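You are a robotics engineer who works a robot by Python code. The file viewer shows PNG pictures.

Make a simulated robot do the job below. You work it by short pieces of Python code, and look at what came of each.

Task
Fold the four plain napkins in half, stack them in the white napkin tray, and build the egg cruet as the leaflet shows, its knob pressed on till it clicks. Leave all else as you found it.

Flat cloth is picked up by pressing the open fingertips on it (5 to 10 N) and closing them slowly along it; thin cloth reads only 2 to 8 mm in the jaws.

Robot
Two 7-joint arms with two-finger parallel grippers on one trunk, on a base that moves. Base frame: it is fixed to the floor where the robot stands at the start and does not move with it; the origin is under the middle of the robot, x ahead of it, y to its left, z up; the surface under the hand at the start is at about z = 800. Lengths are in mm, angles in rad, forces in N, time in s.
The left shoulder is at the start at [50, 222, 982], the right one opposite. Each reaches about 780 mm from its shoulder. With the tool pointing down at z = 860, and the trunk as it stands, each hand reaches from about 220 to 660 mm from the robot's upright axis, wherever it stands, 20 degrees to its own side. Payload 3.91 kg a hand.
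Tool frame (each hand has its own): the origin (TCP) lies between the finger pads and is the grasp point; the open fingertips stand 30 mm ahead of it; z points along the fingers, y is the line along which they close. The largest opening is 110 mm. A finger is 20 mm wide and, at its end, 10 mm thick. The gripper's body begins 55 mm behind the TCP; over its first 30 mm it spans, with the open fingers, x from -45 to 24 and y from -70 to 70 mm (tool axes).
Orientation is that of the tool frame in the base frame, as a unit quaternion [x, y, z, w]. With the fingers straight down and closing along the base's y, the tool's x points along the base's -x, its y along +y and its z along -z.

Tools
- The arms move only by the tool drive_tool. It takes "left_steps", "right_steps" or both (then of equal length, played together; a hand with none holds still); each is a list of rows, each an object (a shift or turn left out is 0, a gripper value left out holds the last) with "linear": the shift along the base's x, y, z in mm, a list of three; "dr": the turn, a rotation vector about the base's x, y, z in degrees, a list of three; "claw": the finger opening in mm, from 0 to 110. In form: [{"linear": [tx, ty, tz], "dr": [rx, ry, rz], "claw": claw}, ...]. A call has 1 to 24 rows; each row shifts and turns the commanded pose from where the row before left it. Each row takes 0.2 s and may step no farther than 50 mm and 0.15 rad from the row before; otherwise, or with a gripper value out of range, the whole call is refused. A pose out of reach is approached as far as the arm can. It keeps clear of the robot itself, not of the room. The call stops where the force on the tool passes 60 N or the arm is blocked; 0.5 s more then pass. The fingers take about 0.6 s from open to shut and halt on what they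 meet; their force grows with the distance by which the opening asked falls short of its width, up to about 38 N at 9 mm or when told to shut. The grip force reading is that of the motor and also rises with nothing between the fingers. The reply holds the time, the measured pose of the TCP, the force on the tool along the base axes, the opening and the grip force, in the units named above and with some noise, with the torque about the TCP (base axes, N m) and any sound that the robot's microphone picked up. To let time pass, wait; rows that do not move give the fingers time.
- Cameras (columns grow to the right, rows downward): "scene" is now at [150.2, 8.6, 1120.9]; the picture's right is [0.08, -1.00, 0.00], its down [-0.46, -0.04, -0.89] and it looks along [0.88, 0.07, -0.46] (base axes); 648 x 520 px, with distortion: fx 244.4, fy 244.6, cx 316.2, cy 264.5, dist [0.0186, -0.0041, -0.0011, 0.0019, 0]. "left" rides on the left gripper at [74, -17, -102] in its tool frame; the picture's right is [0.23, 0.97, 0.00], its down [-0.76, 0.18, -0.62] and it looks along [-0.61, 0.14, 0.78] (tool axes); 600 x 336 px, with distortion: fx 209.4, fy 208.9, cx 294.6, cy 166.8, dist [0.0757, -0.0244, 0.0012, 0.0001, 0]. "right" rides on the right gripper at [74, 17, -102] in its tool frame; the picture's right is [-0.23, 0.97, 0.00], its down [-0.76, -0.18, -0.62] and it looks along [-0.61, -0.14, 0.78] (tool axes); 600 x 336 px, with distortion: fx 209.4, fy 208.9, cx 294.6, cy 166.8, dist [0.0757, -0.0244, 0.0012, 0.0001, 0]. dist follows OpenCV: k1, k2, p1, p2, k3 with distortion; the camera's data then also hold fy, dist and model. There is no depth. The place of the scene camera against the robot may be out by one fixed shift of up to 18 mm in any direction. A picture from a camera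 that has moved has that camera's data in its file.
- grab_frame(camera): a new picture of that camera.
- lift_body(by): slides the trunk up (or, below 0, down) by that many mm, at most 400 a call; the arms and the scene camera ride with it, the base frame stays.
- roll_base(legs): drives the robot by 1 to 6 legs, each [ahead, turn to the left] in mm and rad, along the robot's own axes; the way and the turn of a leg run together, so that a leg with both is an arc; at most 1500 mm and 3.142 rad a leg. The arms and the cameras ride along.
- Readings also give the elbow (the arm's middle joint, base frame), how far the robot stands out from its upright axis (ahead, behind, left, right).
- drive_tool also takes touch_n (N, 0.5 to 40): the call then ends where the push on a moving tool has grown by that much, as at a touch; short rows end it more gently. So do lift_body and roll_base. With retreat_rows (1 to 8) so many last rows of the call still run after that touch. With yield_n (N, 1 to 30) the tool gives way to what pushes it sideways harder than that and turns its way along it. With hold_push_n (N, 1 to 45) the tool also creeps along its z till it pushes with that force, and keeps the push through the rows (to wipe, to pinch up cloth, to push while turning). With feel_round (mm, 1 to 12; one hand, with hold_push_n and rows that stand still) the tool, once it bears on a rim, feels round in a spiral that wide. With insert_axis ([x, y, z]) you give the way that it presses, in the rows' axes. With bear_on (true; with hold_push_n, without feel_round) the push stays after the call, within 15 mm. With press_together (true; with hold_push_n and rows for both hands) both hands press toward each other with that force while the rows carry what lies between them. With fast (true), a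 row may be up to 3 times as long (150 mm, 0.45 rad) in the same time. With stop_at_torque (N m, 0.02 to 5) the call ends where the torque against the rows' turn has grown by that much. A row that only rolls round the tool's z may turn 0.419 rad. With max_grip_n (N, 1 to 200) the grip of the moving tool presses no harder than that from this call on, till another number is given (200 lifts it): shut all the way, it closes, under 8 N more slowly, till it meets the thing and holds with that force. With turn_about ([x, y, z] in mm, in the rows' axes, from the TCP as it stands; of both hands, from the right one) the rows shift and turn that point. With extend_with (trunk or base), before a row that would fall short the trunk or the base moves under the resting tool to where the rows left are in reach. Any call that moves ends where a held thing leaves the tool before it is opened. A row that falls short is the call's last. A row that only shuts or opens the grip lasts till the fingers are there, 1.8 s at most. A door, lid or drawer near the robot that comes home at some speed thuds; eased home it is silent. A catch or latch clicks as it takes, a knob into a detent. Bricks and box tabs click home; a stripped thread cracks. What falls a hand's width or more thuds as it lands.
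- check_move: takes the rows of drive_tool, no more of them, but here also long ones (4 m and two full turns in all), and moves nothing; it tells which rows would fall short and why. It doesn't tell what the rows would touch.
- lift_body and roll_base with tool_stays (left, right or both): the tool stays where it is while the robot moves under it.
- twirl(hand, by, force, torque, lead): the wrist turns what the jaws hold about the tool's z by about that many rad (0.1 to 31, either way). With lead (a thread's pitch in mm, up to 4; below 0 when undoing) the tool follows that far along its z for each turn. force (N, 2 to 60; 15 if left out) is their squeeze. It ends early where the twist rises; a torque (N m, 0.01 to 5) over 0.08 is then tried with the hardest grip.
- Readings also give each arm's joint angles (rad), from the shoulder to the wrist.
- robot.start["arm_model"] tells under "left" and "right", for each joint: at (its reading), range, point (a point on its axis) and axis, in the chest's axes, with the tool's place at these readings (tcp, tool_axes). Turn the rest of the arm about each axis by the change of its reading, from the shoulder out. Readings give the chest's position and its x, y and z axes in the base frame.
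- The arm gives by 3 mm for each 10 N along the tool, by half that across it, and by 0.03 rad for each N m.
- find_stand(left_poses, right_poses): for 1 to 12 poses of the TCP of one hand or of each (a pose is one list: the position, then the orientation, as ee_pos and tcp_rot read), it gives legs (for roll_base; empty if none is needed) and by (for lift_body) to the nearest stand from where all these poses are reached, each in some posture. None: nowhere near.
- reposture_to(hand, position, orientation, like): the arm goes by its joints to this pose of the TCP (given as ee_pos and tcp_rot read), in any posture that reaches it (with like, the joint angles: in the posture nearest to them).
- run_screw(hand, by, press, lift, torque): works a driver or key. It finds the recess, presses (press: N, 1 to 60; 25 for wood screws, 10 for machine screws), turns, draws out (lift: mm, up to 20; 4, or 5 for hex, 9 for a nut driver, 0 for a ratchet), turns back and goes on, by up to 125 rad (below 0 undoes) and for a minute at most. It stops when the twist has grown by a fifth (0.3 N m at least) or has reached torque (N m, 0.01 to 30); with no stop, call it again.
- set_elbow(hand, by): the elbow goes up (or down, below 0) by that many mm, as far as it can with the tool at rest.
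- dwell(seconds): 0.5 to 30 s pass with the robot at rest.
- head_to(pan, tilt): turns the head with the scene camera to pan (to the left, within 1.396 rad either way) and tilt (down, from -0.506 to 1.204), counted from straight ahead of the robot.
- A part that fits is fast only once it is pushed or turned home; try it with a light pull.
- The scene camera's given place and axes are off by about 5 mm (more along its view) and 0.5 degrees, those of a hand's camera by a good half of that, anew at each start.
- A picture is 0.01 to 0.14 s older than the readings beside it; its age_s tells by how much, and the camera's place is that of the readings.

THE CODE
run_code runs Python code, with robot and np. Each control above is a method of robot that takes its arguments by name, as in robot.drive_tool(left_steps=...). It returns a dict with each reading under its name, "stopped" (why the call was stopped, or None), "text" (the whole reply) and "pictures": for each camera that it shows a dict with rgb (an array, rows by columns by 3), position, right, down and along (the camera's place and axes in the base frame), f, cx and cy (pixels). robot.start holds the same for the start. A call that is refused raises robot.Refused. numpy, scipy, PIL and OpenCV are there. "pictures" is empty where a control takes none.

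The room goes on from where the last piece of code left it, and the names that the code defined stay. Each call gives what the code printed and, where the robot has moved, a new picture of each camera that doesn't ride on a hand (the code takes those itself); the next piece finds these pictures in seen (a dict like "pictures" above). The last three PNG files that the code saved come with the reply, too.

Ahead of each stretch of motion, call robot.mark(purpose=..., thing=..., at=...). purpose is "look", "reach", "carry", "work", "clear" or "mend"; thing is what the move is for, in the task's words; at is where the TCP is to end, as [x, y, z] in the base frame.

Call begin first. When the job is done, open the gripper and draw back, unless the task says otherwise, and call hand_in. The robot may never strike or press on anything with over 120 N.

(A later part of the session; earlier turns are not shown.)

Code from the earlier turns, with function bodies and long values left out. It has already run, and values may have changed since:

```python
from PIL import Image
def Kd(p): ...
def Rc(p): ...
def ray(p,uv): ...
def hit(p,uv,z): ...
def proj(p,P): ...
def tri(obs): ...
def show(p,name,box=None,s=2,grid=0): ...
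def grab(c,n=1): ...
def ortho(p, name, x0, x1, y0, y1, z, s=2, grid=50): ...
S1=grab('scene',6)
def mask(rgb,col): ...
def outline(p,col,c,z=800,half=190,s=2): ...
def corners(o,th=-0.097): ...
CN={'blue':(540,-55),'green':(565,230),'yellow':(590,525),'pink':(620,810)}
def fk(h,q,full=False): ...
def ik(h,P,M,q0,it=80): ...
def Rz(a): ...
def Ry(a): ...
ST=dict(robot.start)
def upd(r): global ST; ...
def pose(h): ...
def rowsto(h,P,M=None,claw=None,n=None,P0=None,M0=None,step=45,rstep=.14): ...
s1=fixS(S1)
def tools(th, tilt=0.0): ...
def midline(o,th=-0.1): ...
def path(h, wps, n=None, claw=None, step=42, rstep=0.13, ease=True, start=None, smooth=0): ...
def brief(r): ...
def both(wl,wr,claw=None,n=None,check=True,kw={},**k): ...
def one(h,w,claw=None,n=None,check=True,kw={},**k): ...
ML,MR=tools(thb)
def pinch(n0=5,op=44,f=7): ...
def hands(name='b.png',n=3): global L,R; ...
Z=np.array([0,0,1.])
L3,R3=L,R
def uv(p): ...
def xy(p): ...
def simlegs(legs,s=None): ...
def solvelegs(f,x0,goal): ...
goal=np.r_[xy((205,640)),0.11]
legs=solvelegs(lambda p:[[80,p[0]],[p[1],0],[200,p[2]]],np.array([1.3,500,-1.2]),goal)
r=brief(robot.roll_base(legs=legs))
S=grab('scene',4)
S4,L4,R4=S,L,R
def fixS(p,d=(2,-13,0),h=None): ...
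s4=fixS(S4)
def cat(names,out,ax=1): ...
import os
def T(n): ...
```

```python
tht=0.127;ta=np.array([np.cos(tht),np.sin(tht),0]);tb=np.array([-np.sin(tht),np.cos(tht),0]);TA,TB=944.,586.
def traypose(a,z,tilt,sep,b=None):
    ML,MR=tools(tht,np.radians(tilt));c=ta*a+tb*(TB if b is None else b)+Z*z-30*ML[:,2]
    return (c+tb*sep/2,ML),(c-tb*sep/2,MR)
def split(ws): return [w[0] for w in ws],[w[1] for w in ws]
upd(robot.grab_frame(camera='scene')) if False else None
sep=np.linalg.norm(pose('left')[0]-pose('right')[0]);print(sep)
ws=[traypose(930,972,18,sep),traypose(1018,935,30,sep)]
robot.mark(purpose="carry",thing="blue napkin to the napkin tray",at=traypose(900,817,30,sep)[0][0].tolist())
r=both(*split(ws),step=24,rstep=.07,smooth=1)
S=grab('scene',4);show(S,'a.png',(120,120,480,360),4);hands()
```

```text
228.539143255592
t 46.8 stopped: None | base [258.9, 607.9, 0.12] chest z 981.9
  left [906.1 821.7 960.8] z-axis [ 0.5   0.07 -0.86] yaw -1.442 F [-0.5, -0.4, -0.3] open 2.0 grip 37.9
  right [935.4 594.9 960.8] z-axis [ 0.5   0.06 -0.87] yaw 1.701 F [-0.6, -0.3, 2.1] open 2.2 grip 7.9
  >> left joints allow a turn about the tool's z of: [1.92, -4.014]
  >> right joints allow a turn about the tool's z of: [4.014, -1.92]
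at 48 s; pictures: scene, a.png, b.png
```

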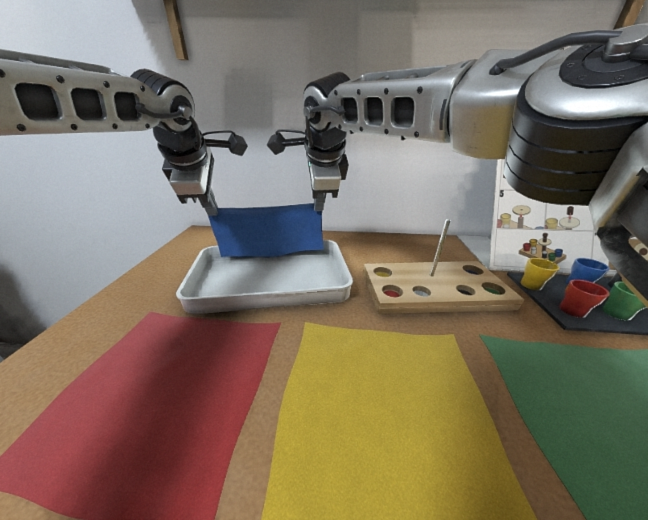

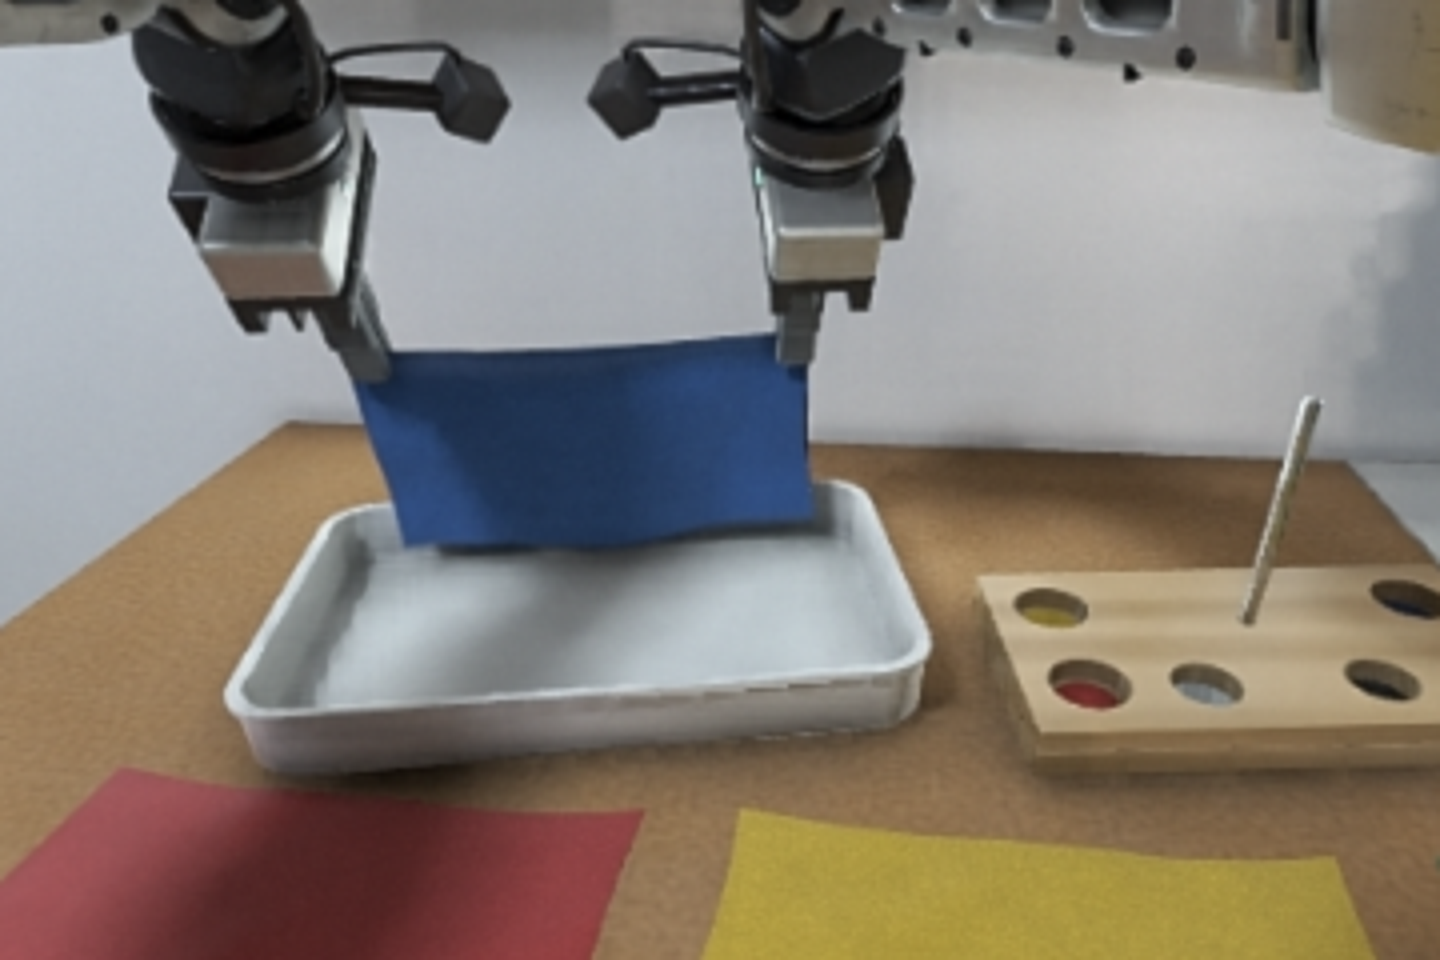

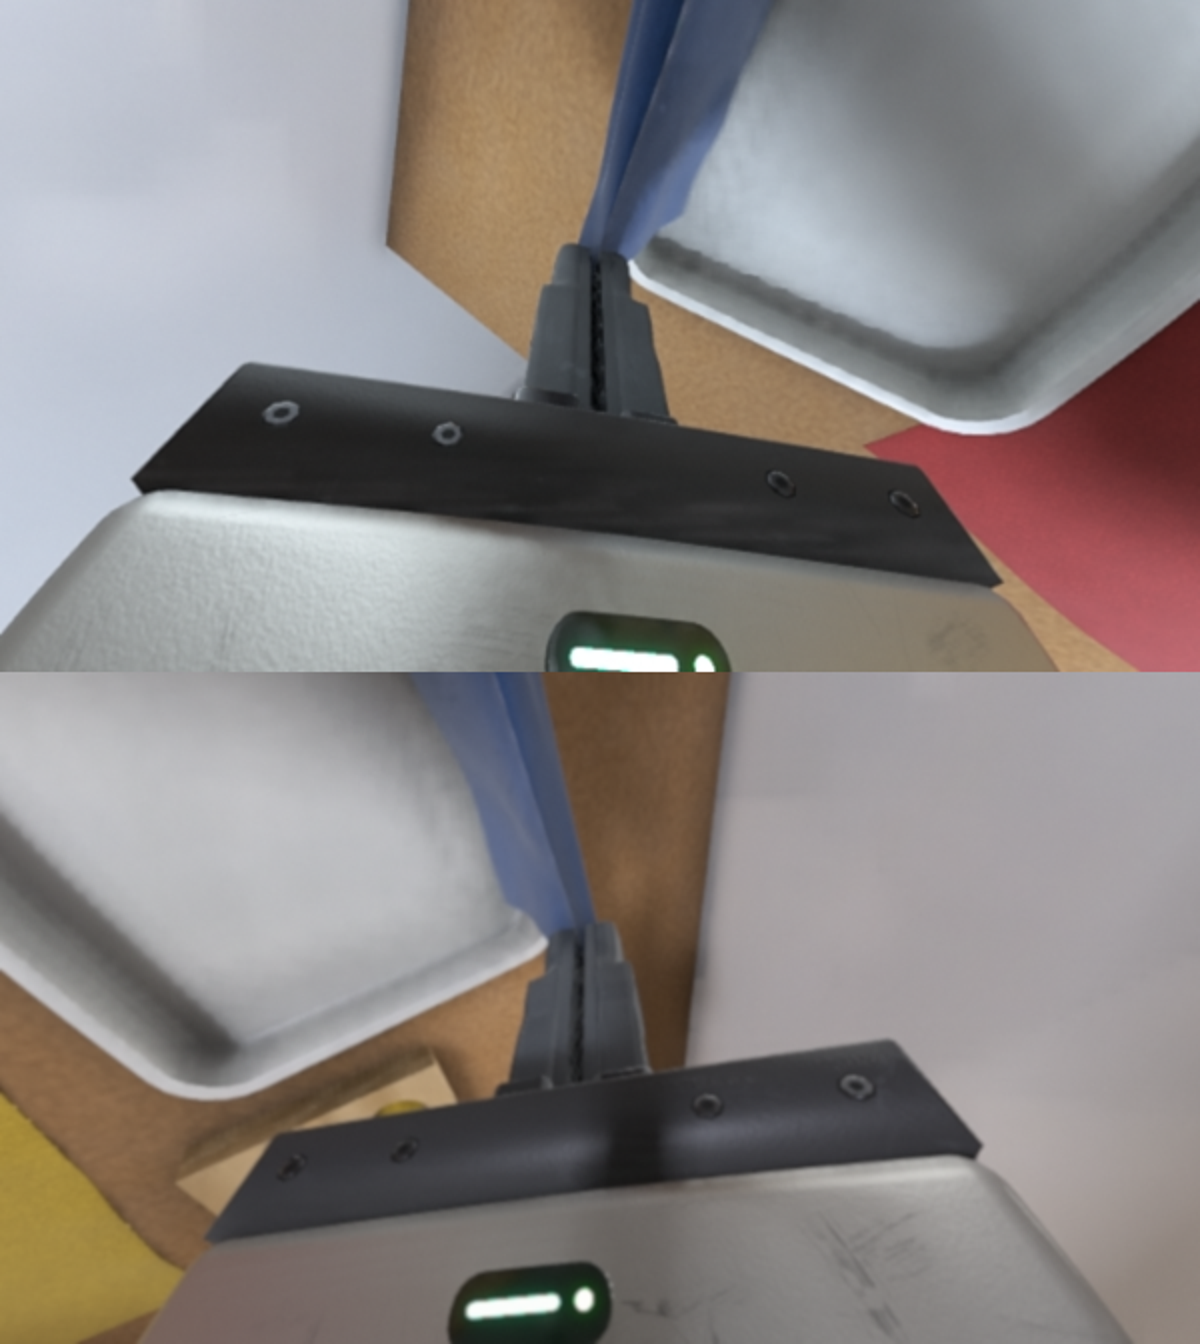

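```python
s5=fixS(S);L5,R5=L,R
for o in([(s5,(220.3,256)),(L,(341.5,107))],[(s5,(322.8,249.3)),(R,(252.5,114.5))]):
    X,e=tri(o);print(X,'a',X@ta,'b',X@tb,e)
def tray_view(p,name,z,s=3,a0=810,a1=1070,b0=390,b1=780):
    q=dict(p);M=Rz(-tht);q['position']=M@p['position']
    for k in('right','down','along'):q[k]=M@p[k]
    return ortho(q,name,a0,a1,b0,b1,z,s=s,grid=25)
tray_view(L,T('1'),838,b0=600);tray_view(R,T('2'),838,b1=600);cat([T('1'),T('2')],'a.png')
tray_view(s5,'b.png',838)
tray_view(L,T('1'),804,b0=600);tray_view(R,T('2'),804,b1=600);cat([T('1'),T('2')],'c.png')
```

```text
[917.42 826.47 828.77] a 1014.7083175539449 b 703.6155727534244 [array([-1. , -0.1]), array([ 0.7, -2.2])]
[952.02 580.62 827.75] a 1017.8972781829747 b 455.36126015628463 [array([ 0.1, -0. ]), array([-0. , -0.1])]
at 48 s; pictures: a.png, b.png, c.png
```

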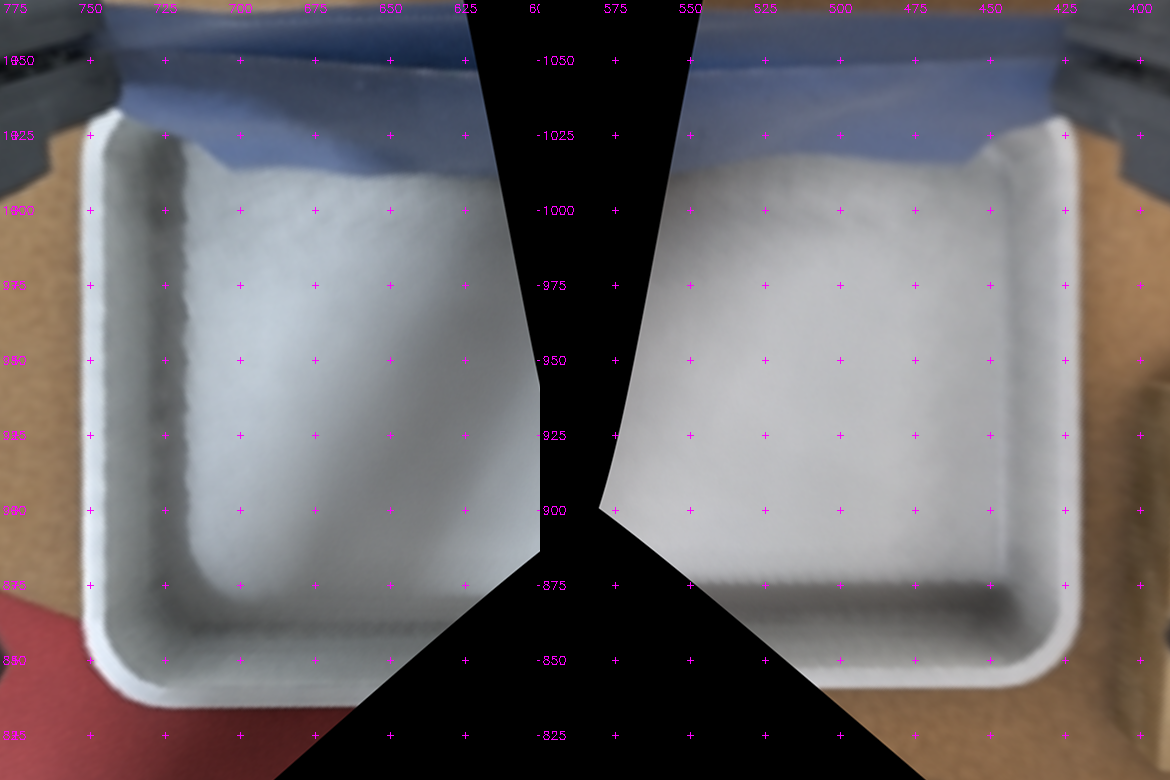

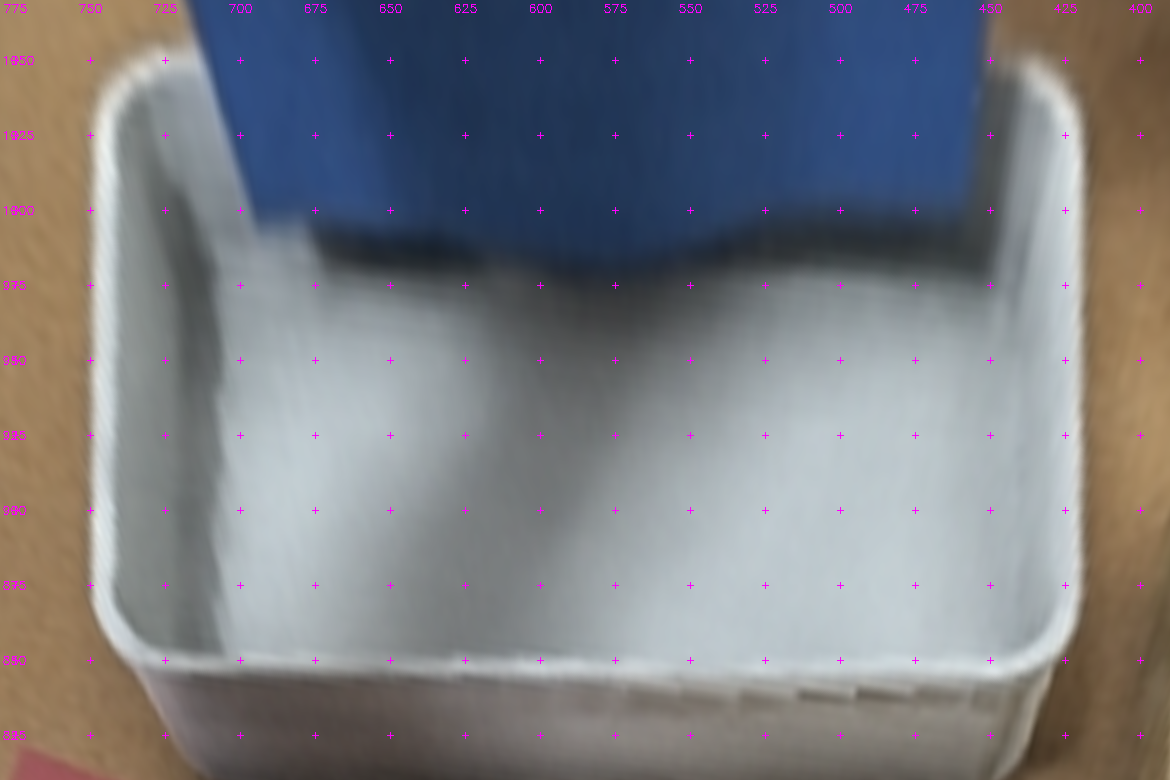

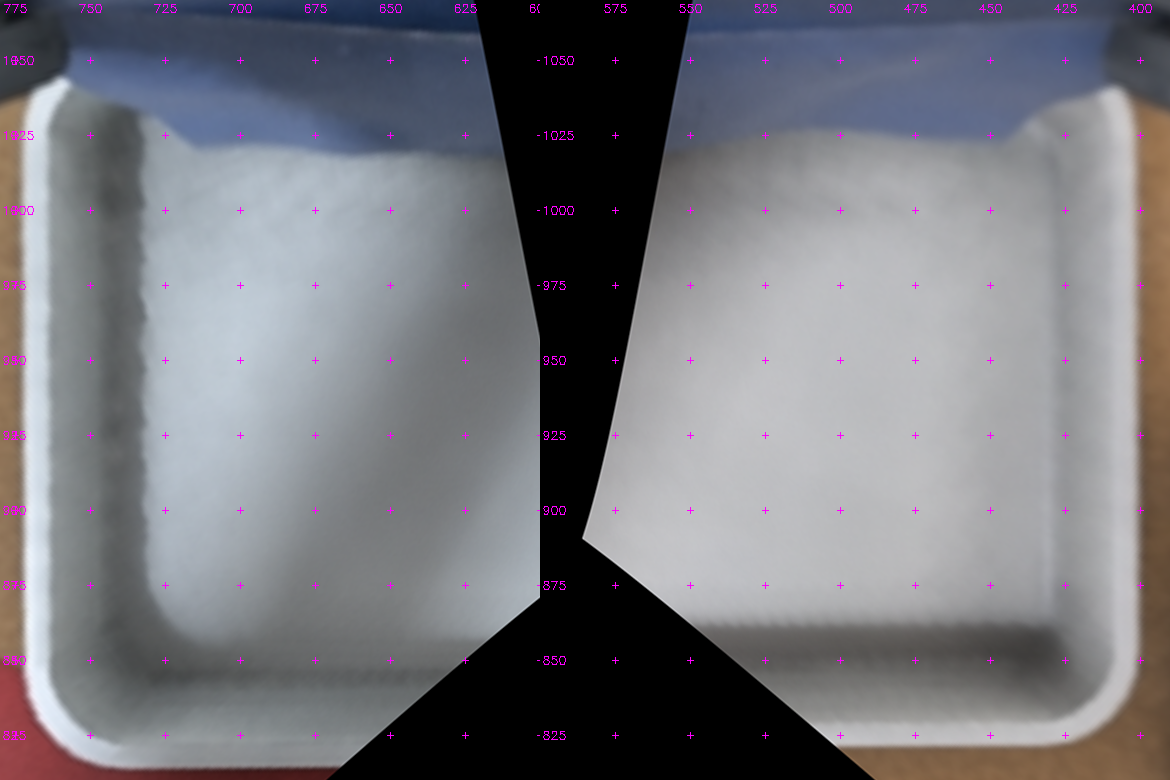

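```python
TB=587.
ws=[traypose(1006,913,30,sep),traypose(900,818,30,sep)]
r=both(*split(ws),step=14,smooth=1)
S=grab('scene',4);show(S,'a.png',(120,170,400,350),5);hands()
```

```text
t 51.0 stopped: None | base [258.9, 607.9, 0.12] chest z 982.1
  left [788.9 808.1 844.3] z-axis [ 0.49  0.06 -0.87] yaw -1.444 F [0.8, 1.4, 0.4] open 2.0 grip 37.8
  right [817.5 581.5 844.3] z-axis [ 0.5   0.06 -0.87] yaw 1.701 F [-0.7, -0.5, 2.0] open 2.2 grip 8.0
  >> left joints allow a turn about the tool's z of: [2.618, -3.316]
  >> right joints allow a turn about the tool's z of: [3.316, -2.618]
at 51 s; pictures: scene, a.png, b.png
```

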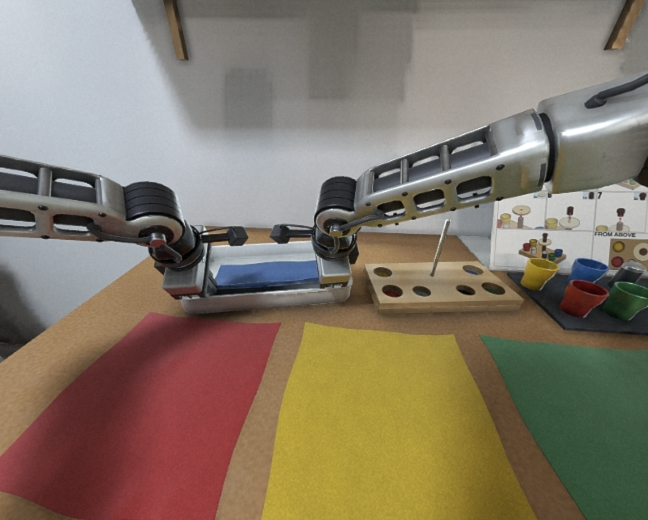

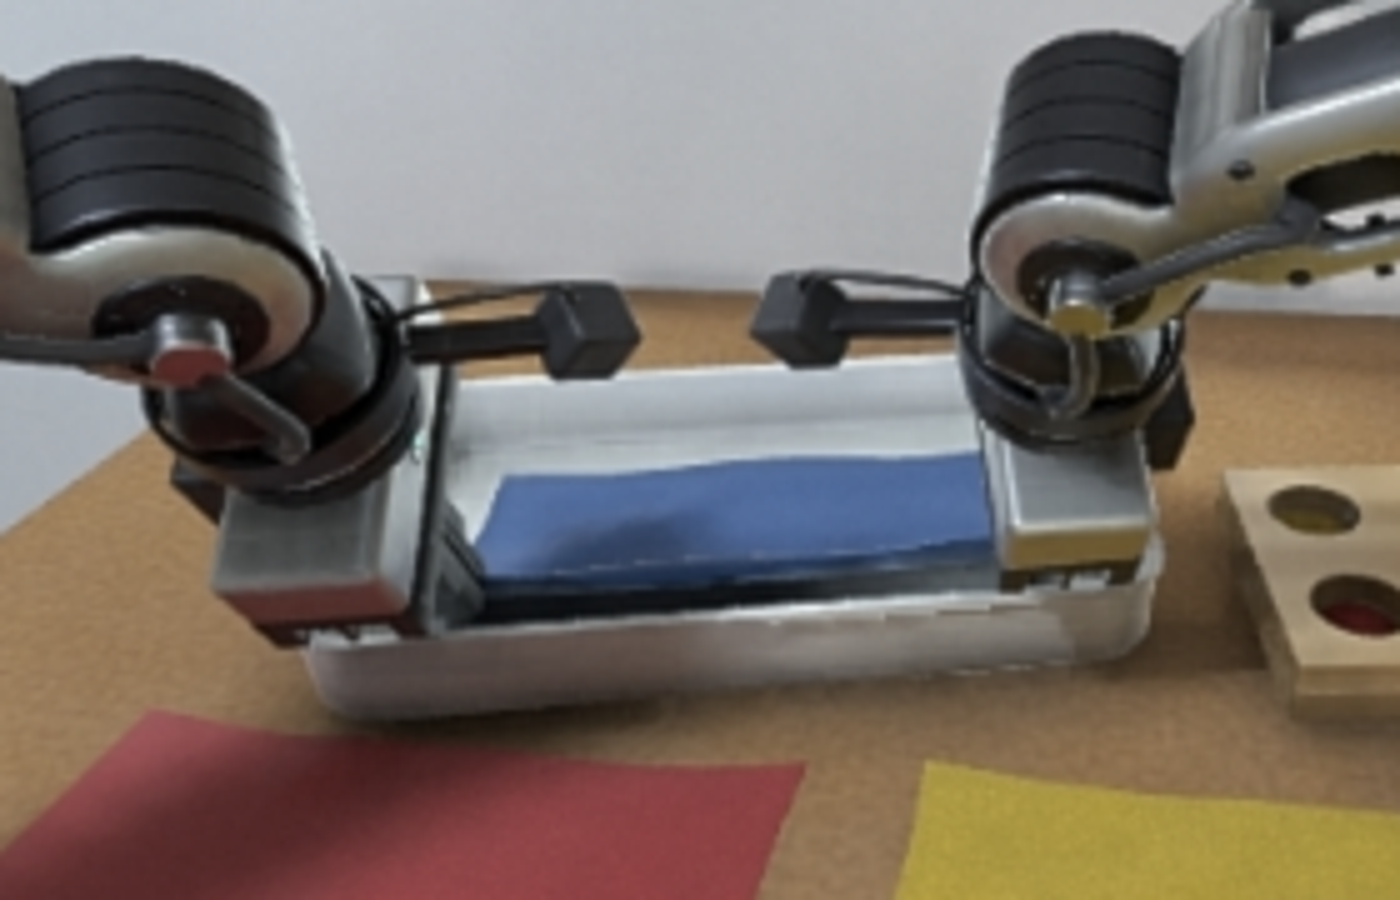

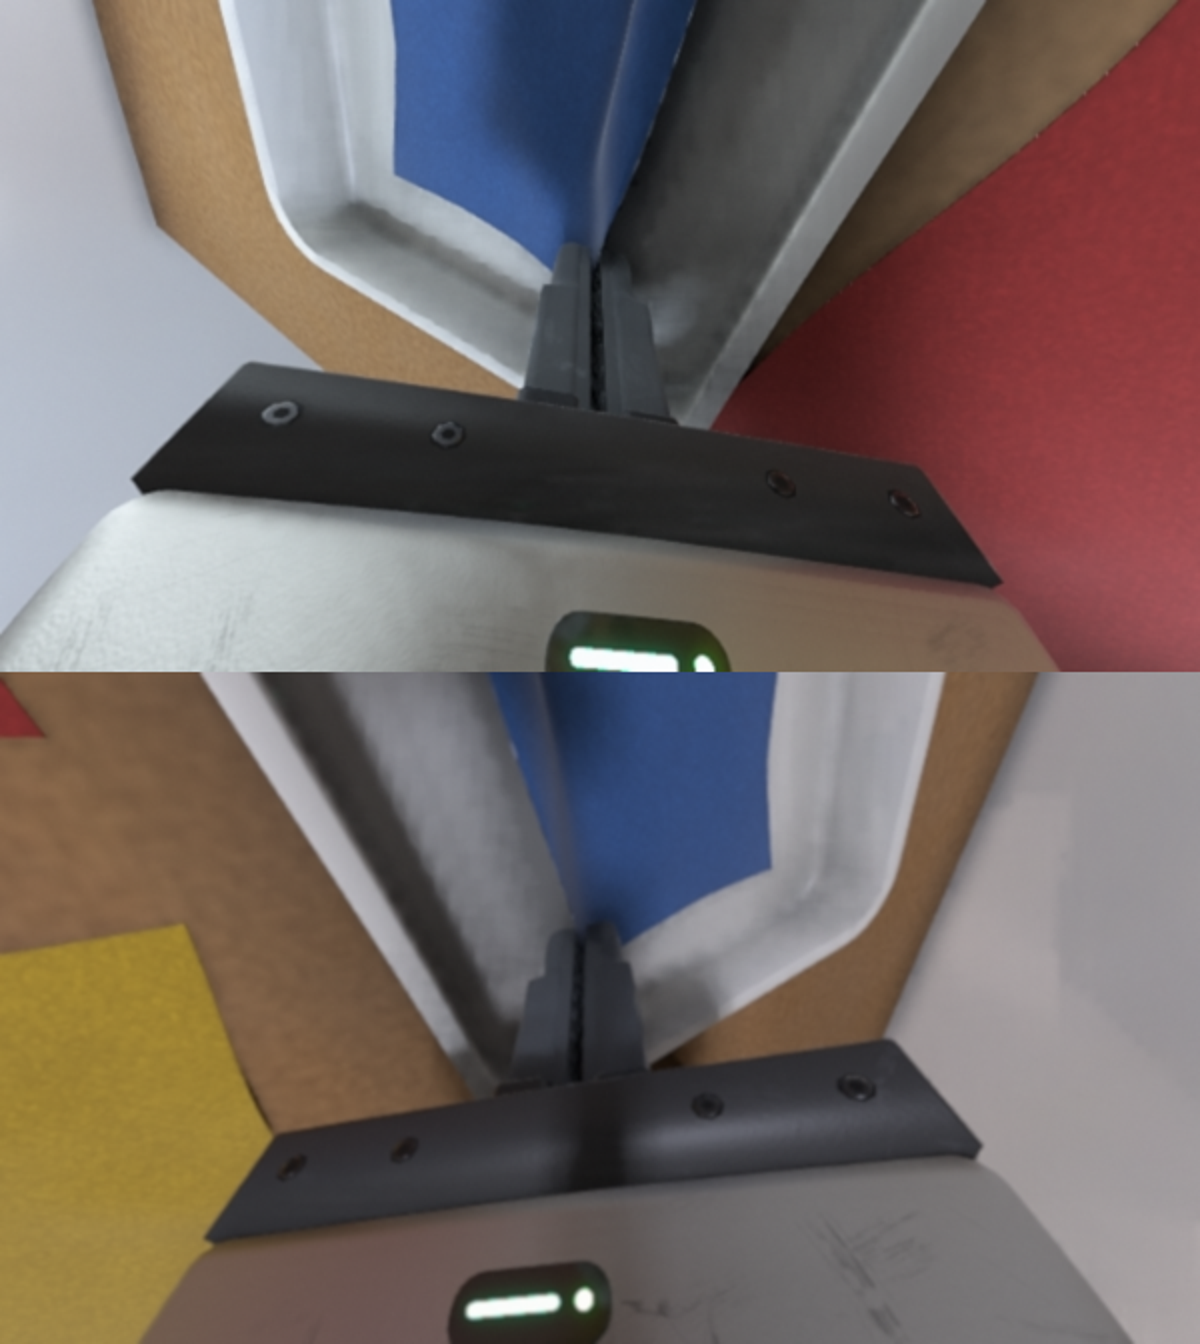

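```python
def release(back=70,op=18):
    out={}
    for h in('left','right'):
        P,M=pose(h);d=-M[:,2]
        out[h]=[{'linear':[0,0,0],'claw':op}]+[{'linear':(d*s).tolist()} for s in(6,12,16,18,back-52)]
    return brief(robot.drive_tool(left_steps=out['left'],right_steps=out['right']))
robot.mark(purpose="clear",thing="blue napkin",at=(pose('left')[0]-70*pose('left')[1][:,2]).tolist())
r=release()
S=grab('scene',4);show(S,'a.png',(120,170,400,350),5);hands()
tray_view(L,T('1'),806,b0=600);tray_view(R,T('2'),806,b1=600);cat([T('1'),T('2')],'c.png')
for nm,p in(('L4',L4),('R4',R4),('s4',s4),('s1',s1)):
    for col in('yellow','pink','green'):
        try:print(nm,col,corners(outline(p,col,CN[col],801)[0]).tolist())
        except Exception as e:pass
```

```text
t 52.9 stopped: None | base [258.9, 607.9, 0.12] chest z 982.0
  left [754.3 804.1 905.3] z-axis [ 0.49  0.06 -0.87] yaw -1.444 F [-0.2, 0.5, -0.3] open 18.1 grip 0.0
  right [783.6 576.7 905.4] z-axis [ 0.5   0.06 -0.87] yaw 1.692 F [-0.2, 0.0, 0.7] open 18.3 grip 0.0
  >> left joints allow a turn about the tool's z of: [2.618, -3.316]
  >> right joints allow a turn about the tool's z of: [3.316, -2.618]
L4 yellow [[473.5, 649.5], [462.5, 578.5], [664.0, 626.5], [664.5, 628.0]]
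L4 pink [[500.0, 937.5], [473.0, 694.0], [710.0, 665.5], [616.5, 933.5]]
R4 yellow [[478.5, 619.0], [469.0, 402.5], [688.0, 378.0], [712.5, 571.0]]
R4 green [[457.5, 353.0], [434.5, 216.5], [605.0, 239.0], [650.0, 331.5]]
s4 yellow [[483.5, 649.5], [484.0, 402.0], [701.0, 371.5], [729.5, 617.0]]
s4 pink [[531.0, 936.0], [483.5, 692.5], [725.5, 663.5], [755.0, 905.5]]
s4 green [[484.0, 356.5], [484.5, 301.5], [670.0, 93.0], [698.5, 327.5]]
s1 yellow [[488.0, 643.0], [456.0, 400.5], [703.0, 372.5], [727.5, 612.5]]
s1 pink [[516.5, 923.5], [488.0, 694.0], [721.5, 666.0], [749.5, 893.0]]
s1 green [[460.0, 353.0], [431.0, 113.5], [672.0, 85.0], [698.0, 320.5]]
at 53 s; pictures: scene, a.png, b.png, c.png
```

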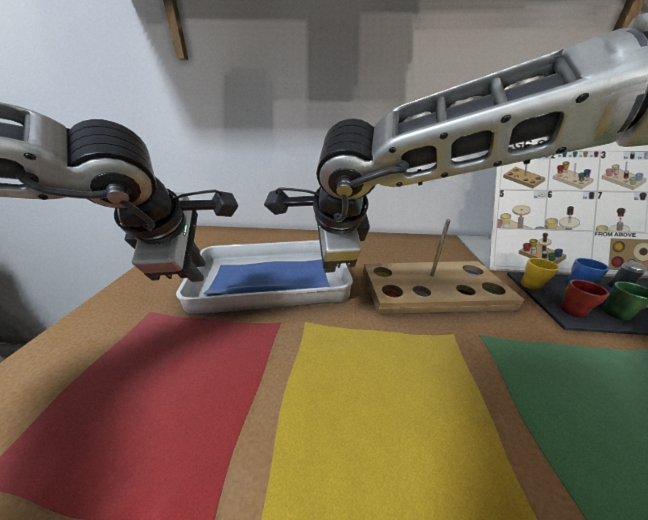

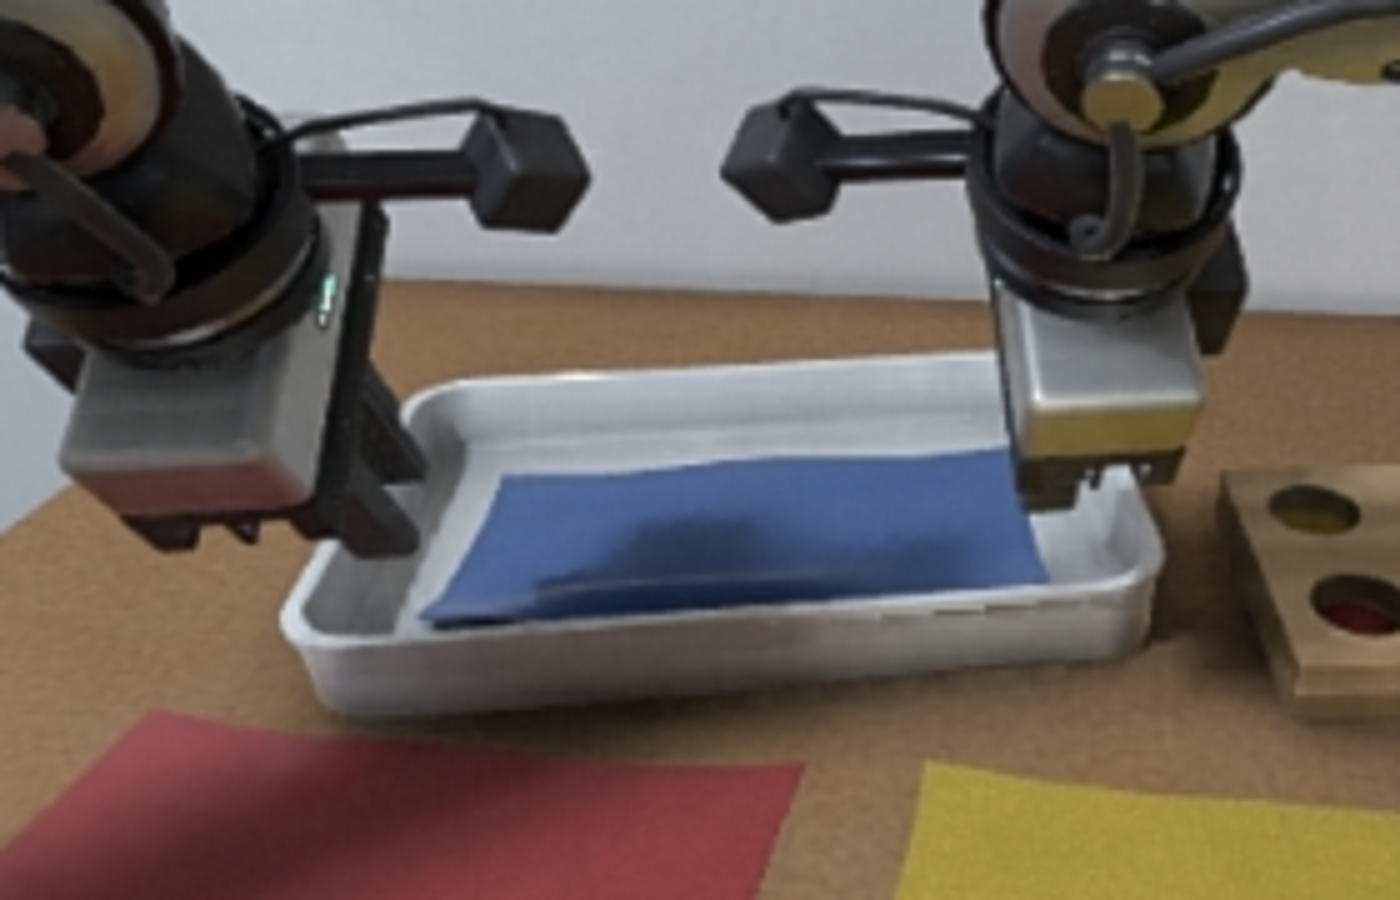

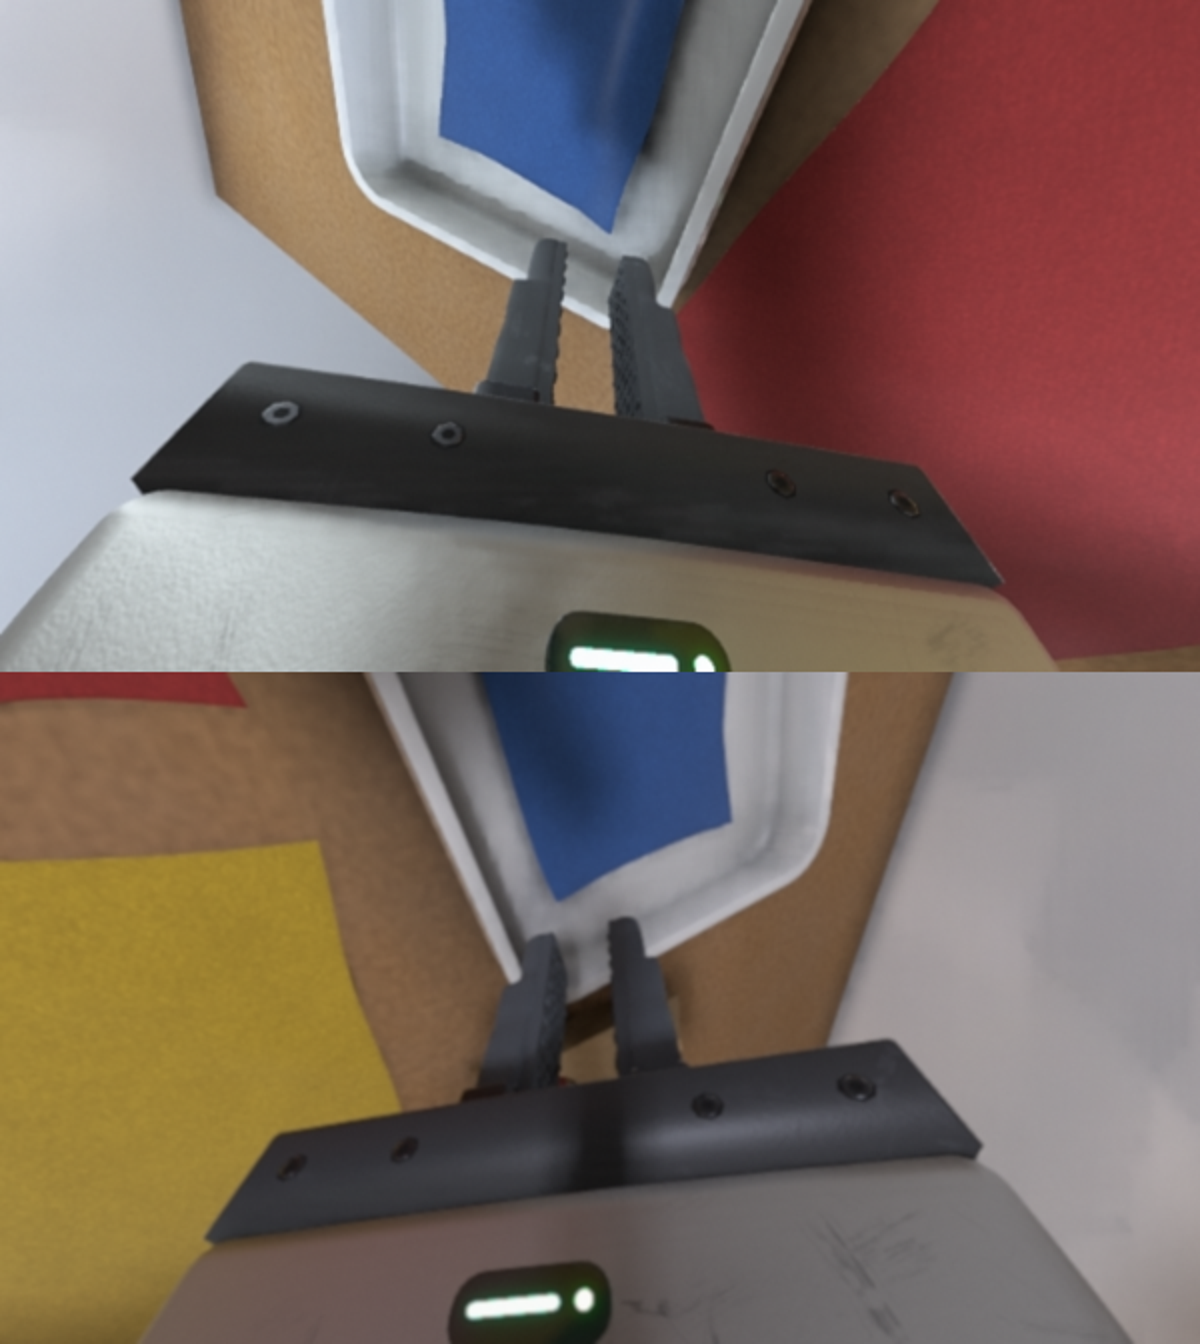

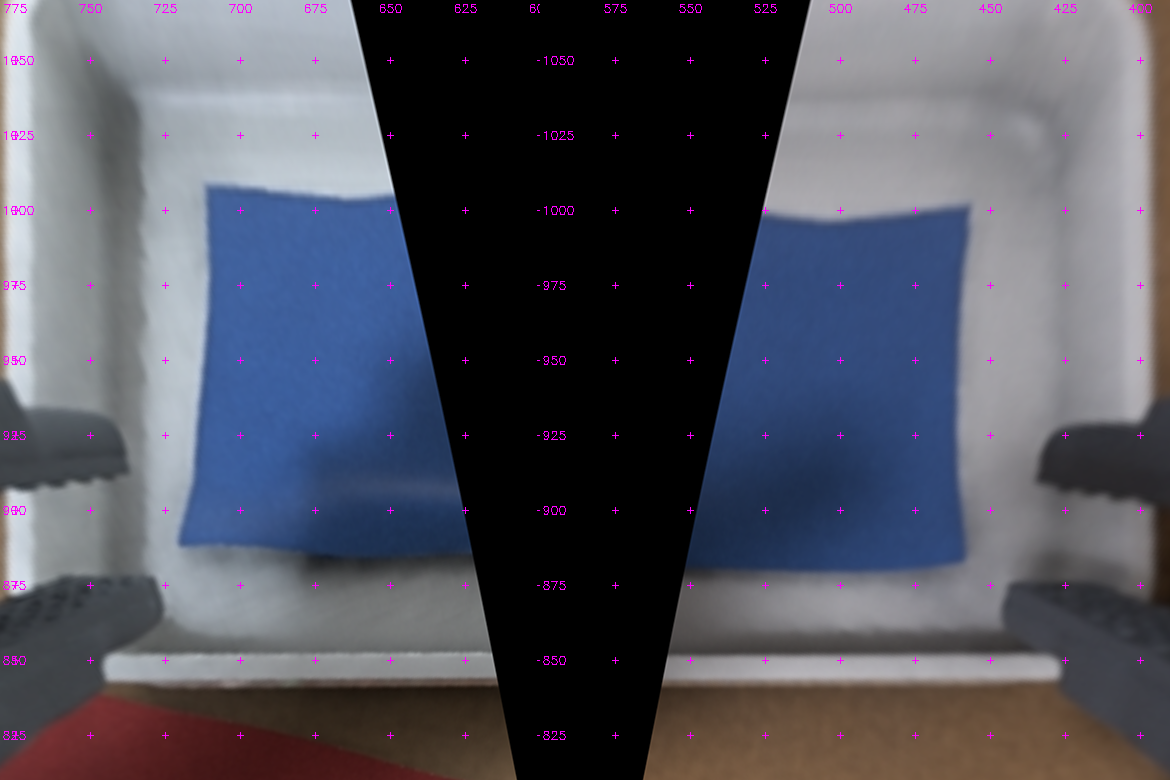

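```python
def hover(eL,eR,col,via=None,z=878):
    eL=np.array(eL,float);eR=np.array(eR,float);bb=(eL-eR)/np.linalg.norm(eL-eR);th=np.arctan2(-bb[0],bb[1]);ML,MR=tools(th)
    PL=np.r_[eL-bb*10,z];PR=np.r_[eR+bb*10,z]
    robot.mark(purpose="reach",thing=col+" napkin",at=[PL[0],PL[1],831])
    wl=[(PL,ML)];wr=[(PR,MR)]
    if via: wl=[via[0]]+wl;wr=[via[1]]+wr
    both(wl,wr,claw=44,step=35,rstep=.1,smooth=1)
def measure(col,eL,eR):
    global L,R
    L=grab('left',3);R=grab('right',3);res=[]
    c=(np.array(eL)+np.array(eR))/2;d=np.array(eL,float)-eR;b=d/np.linalg.norm(d);a=np.array([b[1],-b[0]])
    for i,(p,sg) in enumerate(((L,1),(R,-1))):
        o,_=outline(p,col,c,801.5,s=3)
        n=o[np.argmax(o@(-a+sg*b))];f=o[np.argmax(o@(a+sg*b))];m=(n+f)/2
        sel=o[(np.abs((o-m)@a)<10)&(np.abs((o-m)@b)<25)];e=m+b*np.mean((sel-m)@b)
        print('near',n,'far',f,'len',np.linalg.norm(f-n).round(1),'edge mid',e);res.append(e)
        ortho(p,T(str(i+1)),c[0]-170,c[0]+170,e[1]-130,e[1]+130,801.5,s=2.5)
    cat([T('1'),T('2')],'c.png');return res
eL,eR=(626,925),(598,680)
hover(eL,eR,'red')
eL,eR=measure('pink',eL,eR);print(np.linalg.norm(eL-eR))
```

```text
t 55.0 stopped: None | base [258.9, 607.9, 0.12] chest z 982.7
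  left [624.7 915.  878.1] z-axis [-0. -0. -1.] yaw -1.695 F [0.4, -0.5, 1.4] open 44.0 grip 0.1
  right [598.2 690.1 877.5] z-axis [ 0.    0.01 -1.  ] yaw 1.46 F [0.2, 0.2, 1.2] open 44.2 grip 0.1
  >> left joints allow a turn about the tool's z of: [2.094, -4.014]
  >> right joints allow a turn about the tool's z of: [3.316, -3.316]
near [501.67 938.17] far [751.67 908.83] len 251.7 edge mid [627.4  929.94]
near [479.   688.17] far [719.33 660.83] len 241.9 edge mid [599.4  676.52]
254.9658325578735
at 55 s; pictures: scene, c.png
```

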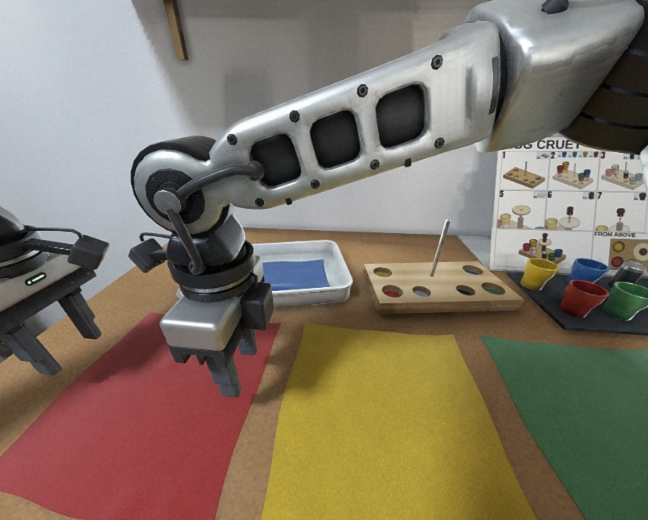

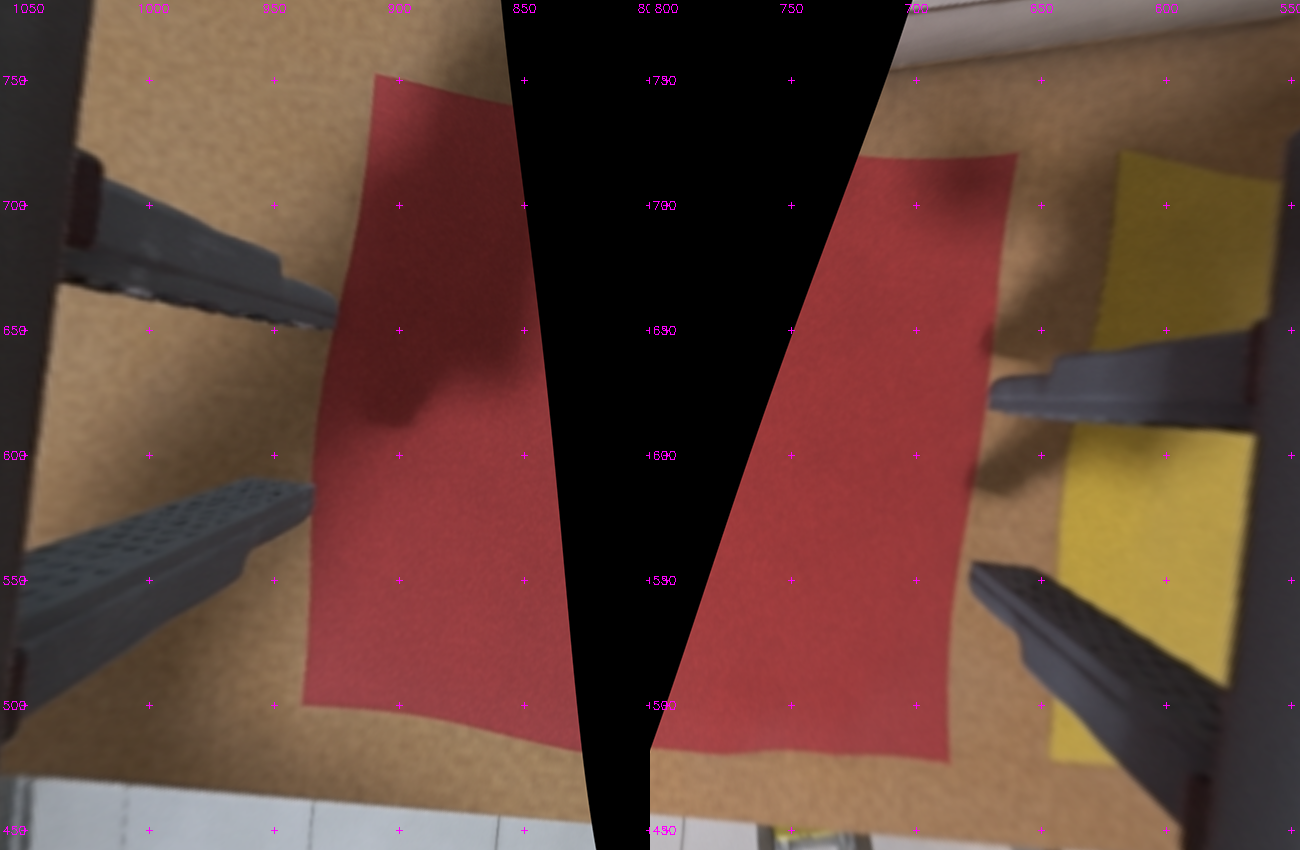

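```python
def grasp_napkin(eL,eR,inset=14,bias=-1.5):
    global ML,MR,na,sep,GL,GR
    b=(eL-eR)/np.linalg.norm(eL-eR);a=np.array([b[1],-b[0]]);th=np.arctan2(a[1],a[0]);ML,MR=tools(th);na=np.r_[a,0]
    GL=np.r_[eL-b*inset+a*bias,834];GR=np.r_[eR+b*inset+a*bias,834];sep=np.linalg.norm(GL-GR)
    both([(GL,ML)],[(GR,MR)],step=18)
    rows=[{'linear':[0,0,0]} for i in range(5)]+[{'linear':[0,0,.1*(-1)**i],'claw':float(c)} for i,c in enumerate(np.linspace(40.5,0,13))]+[{'linear':[0,0,0],'claw':0}]
    return brief(robot.drive_tool(left_steps=rows,right_steps=rows,hold_push_n=7))
r=grasp_napkin(eL,eR)
hands()
```

```text
t 56.2 stopped: None | base [258.9, 607.9, 0.12] chest z 982.7
  left [624.5 916.2 833.7] z-axis [-0.    0.01 -1.  ] yaw -1.676 F [0.5, -0.4, -0.2] open 44.0 grip 0.1
  right [599.2 690.5 834.2] z-axis [ 0. -0. -1.] yaw 1.46 F [0.2, 0.4, 3.0] open 44.2 grip 0.0
  >> left joints allow a turn about the tool's z of: [2.094, -4.014]
  >> right joints allow a turn about the tool's z of: [3.491, -3.316]
t 85.8 stopped: None | base [258.9, 607.9, 0.12] chest z 982.7
  left [624.9 916.  831.8] z-axis [ 0.  0. -1.] yaw -1.678 F [-0.9, 1.5, 6.3] open 2.0 grip 38.1
  right [599.5 690.7 830.8] z-axis [-0. -0. -1.] yaw 1.46 F [-1.0, -1.0, 8.3] open 2.0 grip 38.0
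  >> left joints allow a turn about the tool's z of: [2.094, -4.014]
  >> right joints allow a turn about the tool's z of: [3.491, -3.316]
at 86 s; pictures: scene, b.png
```

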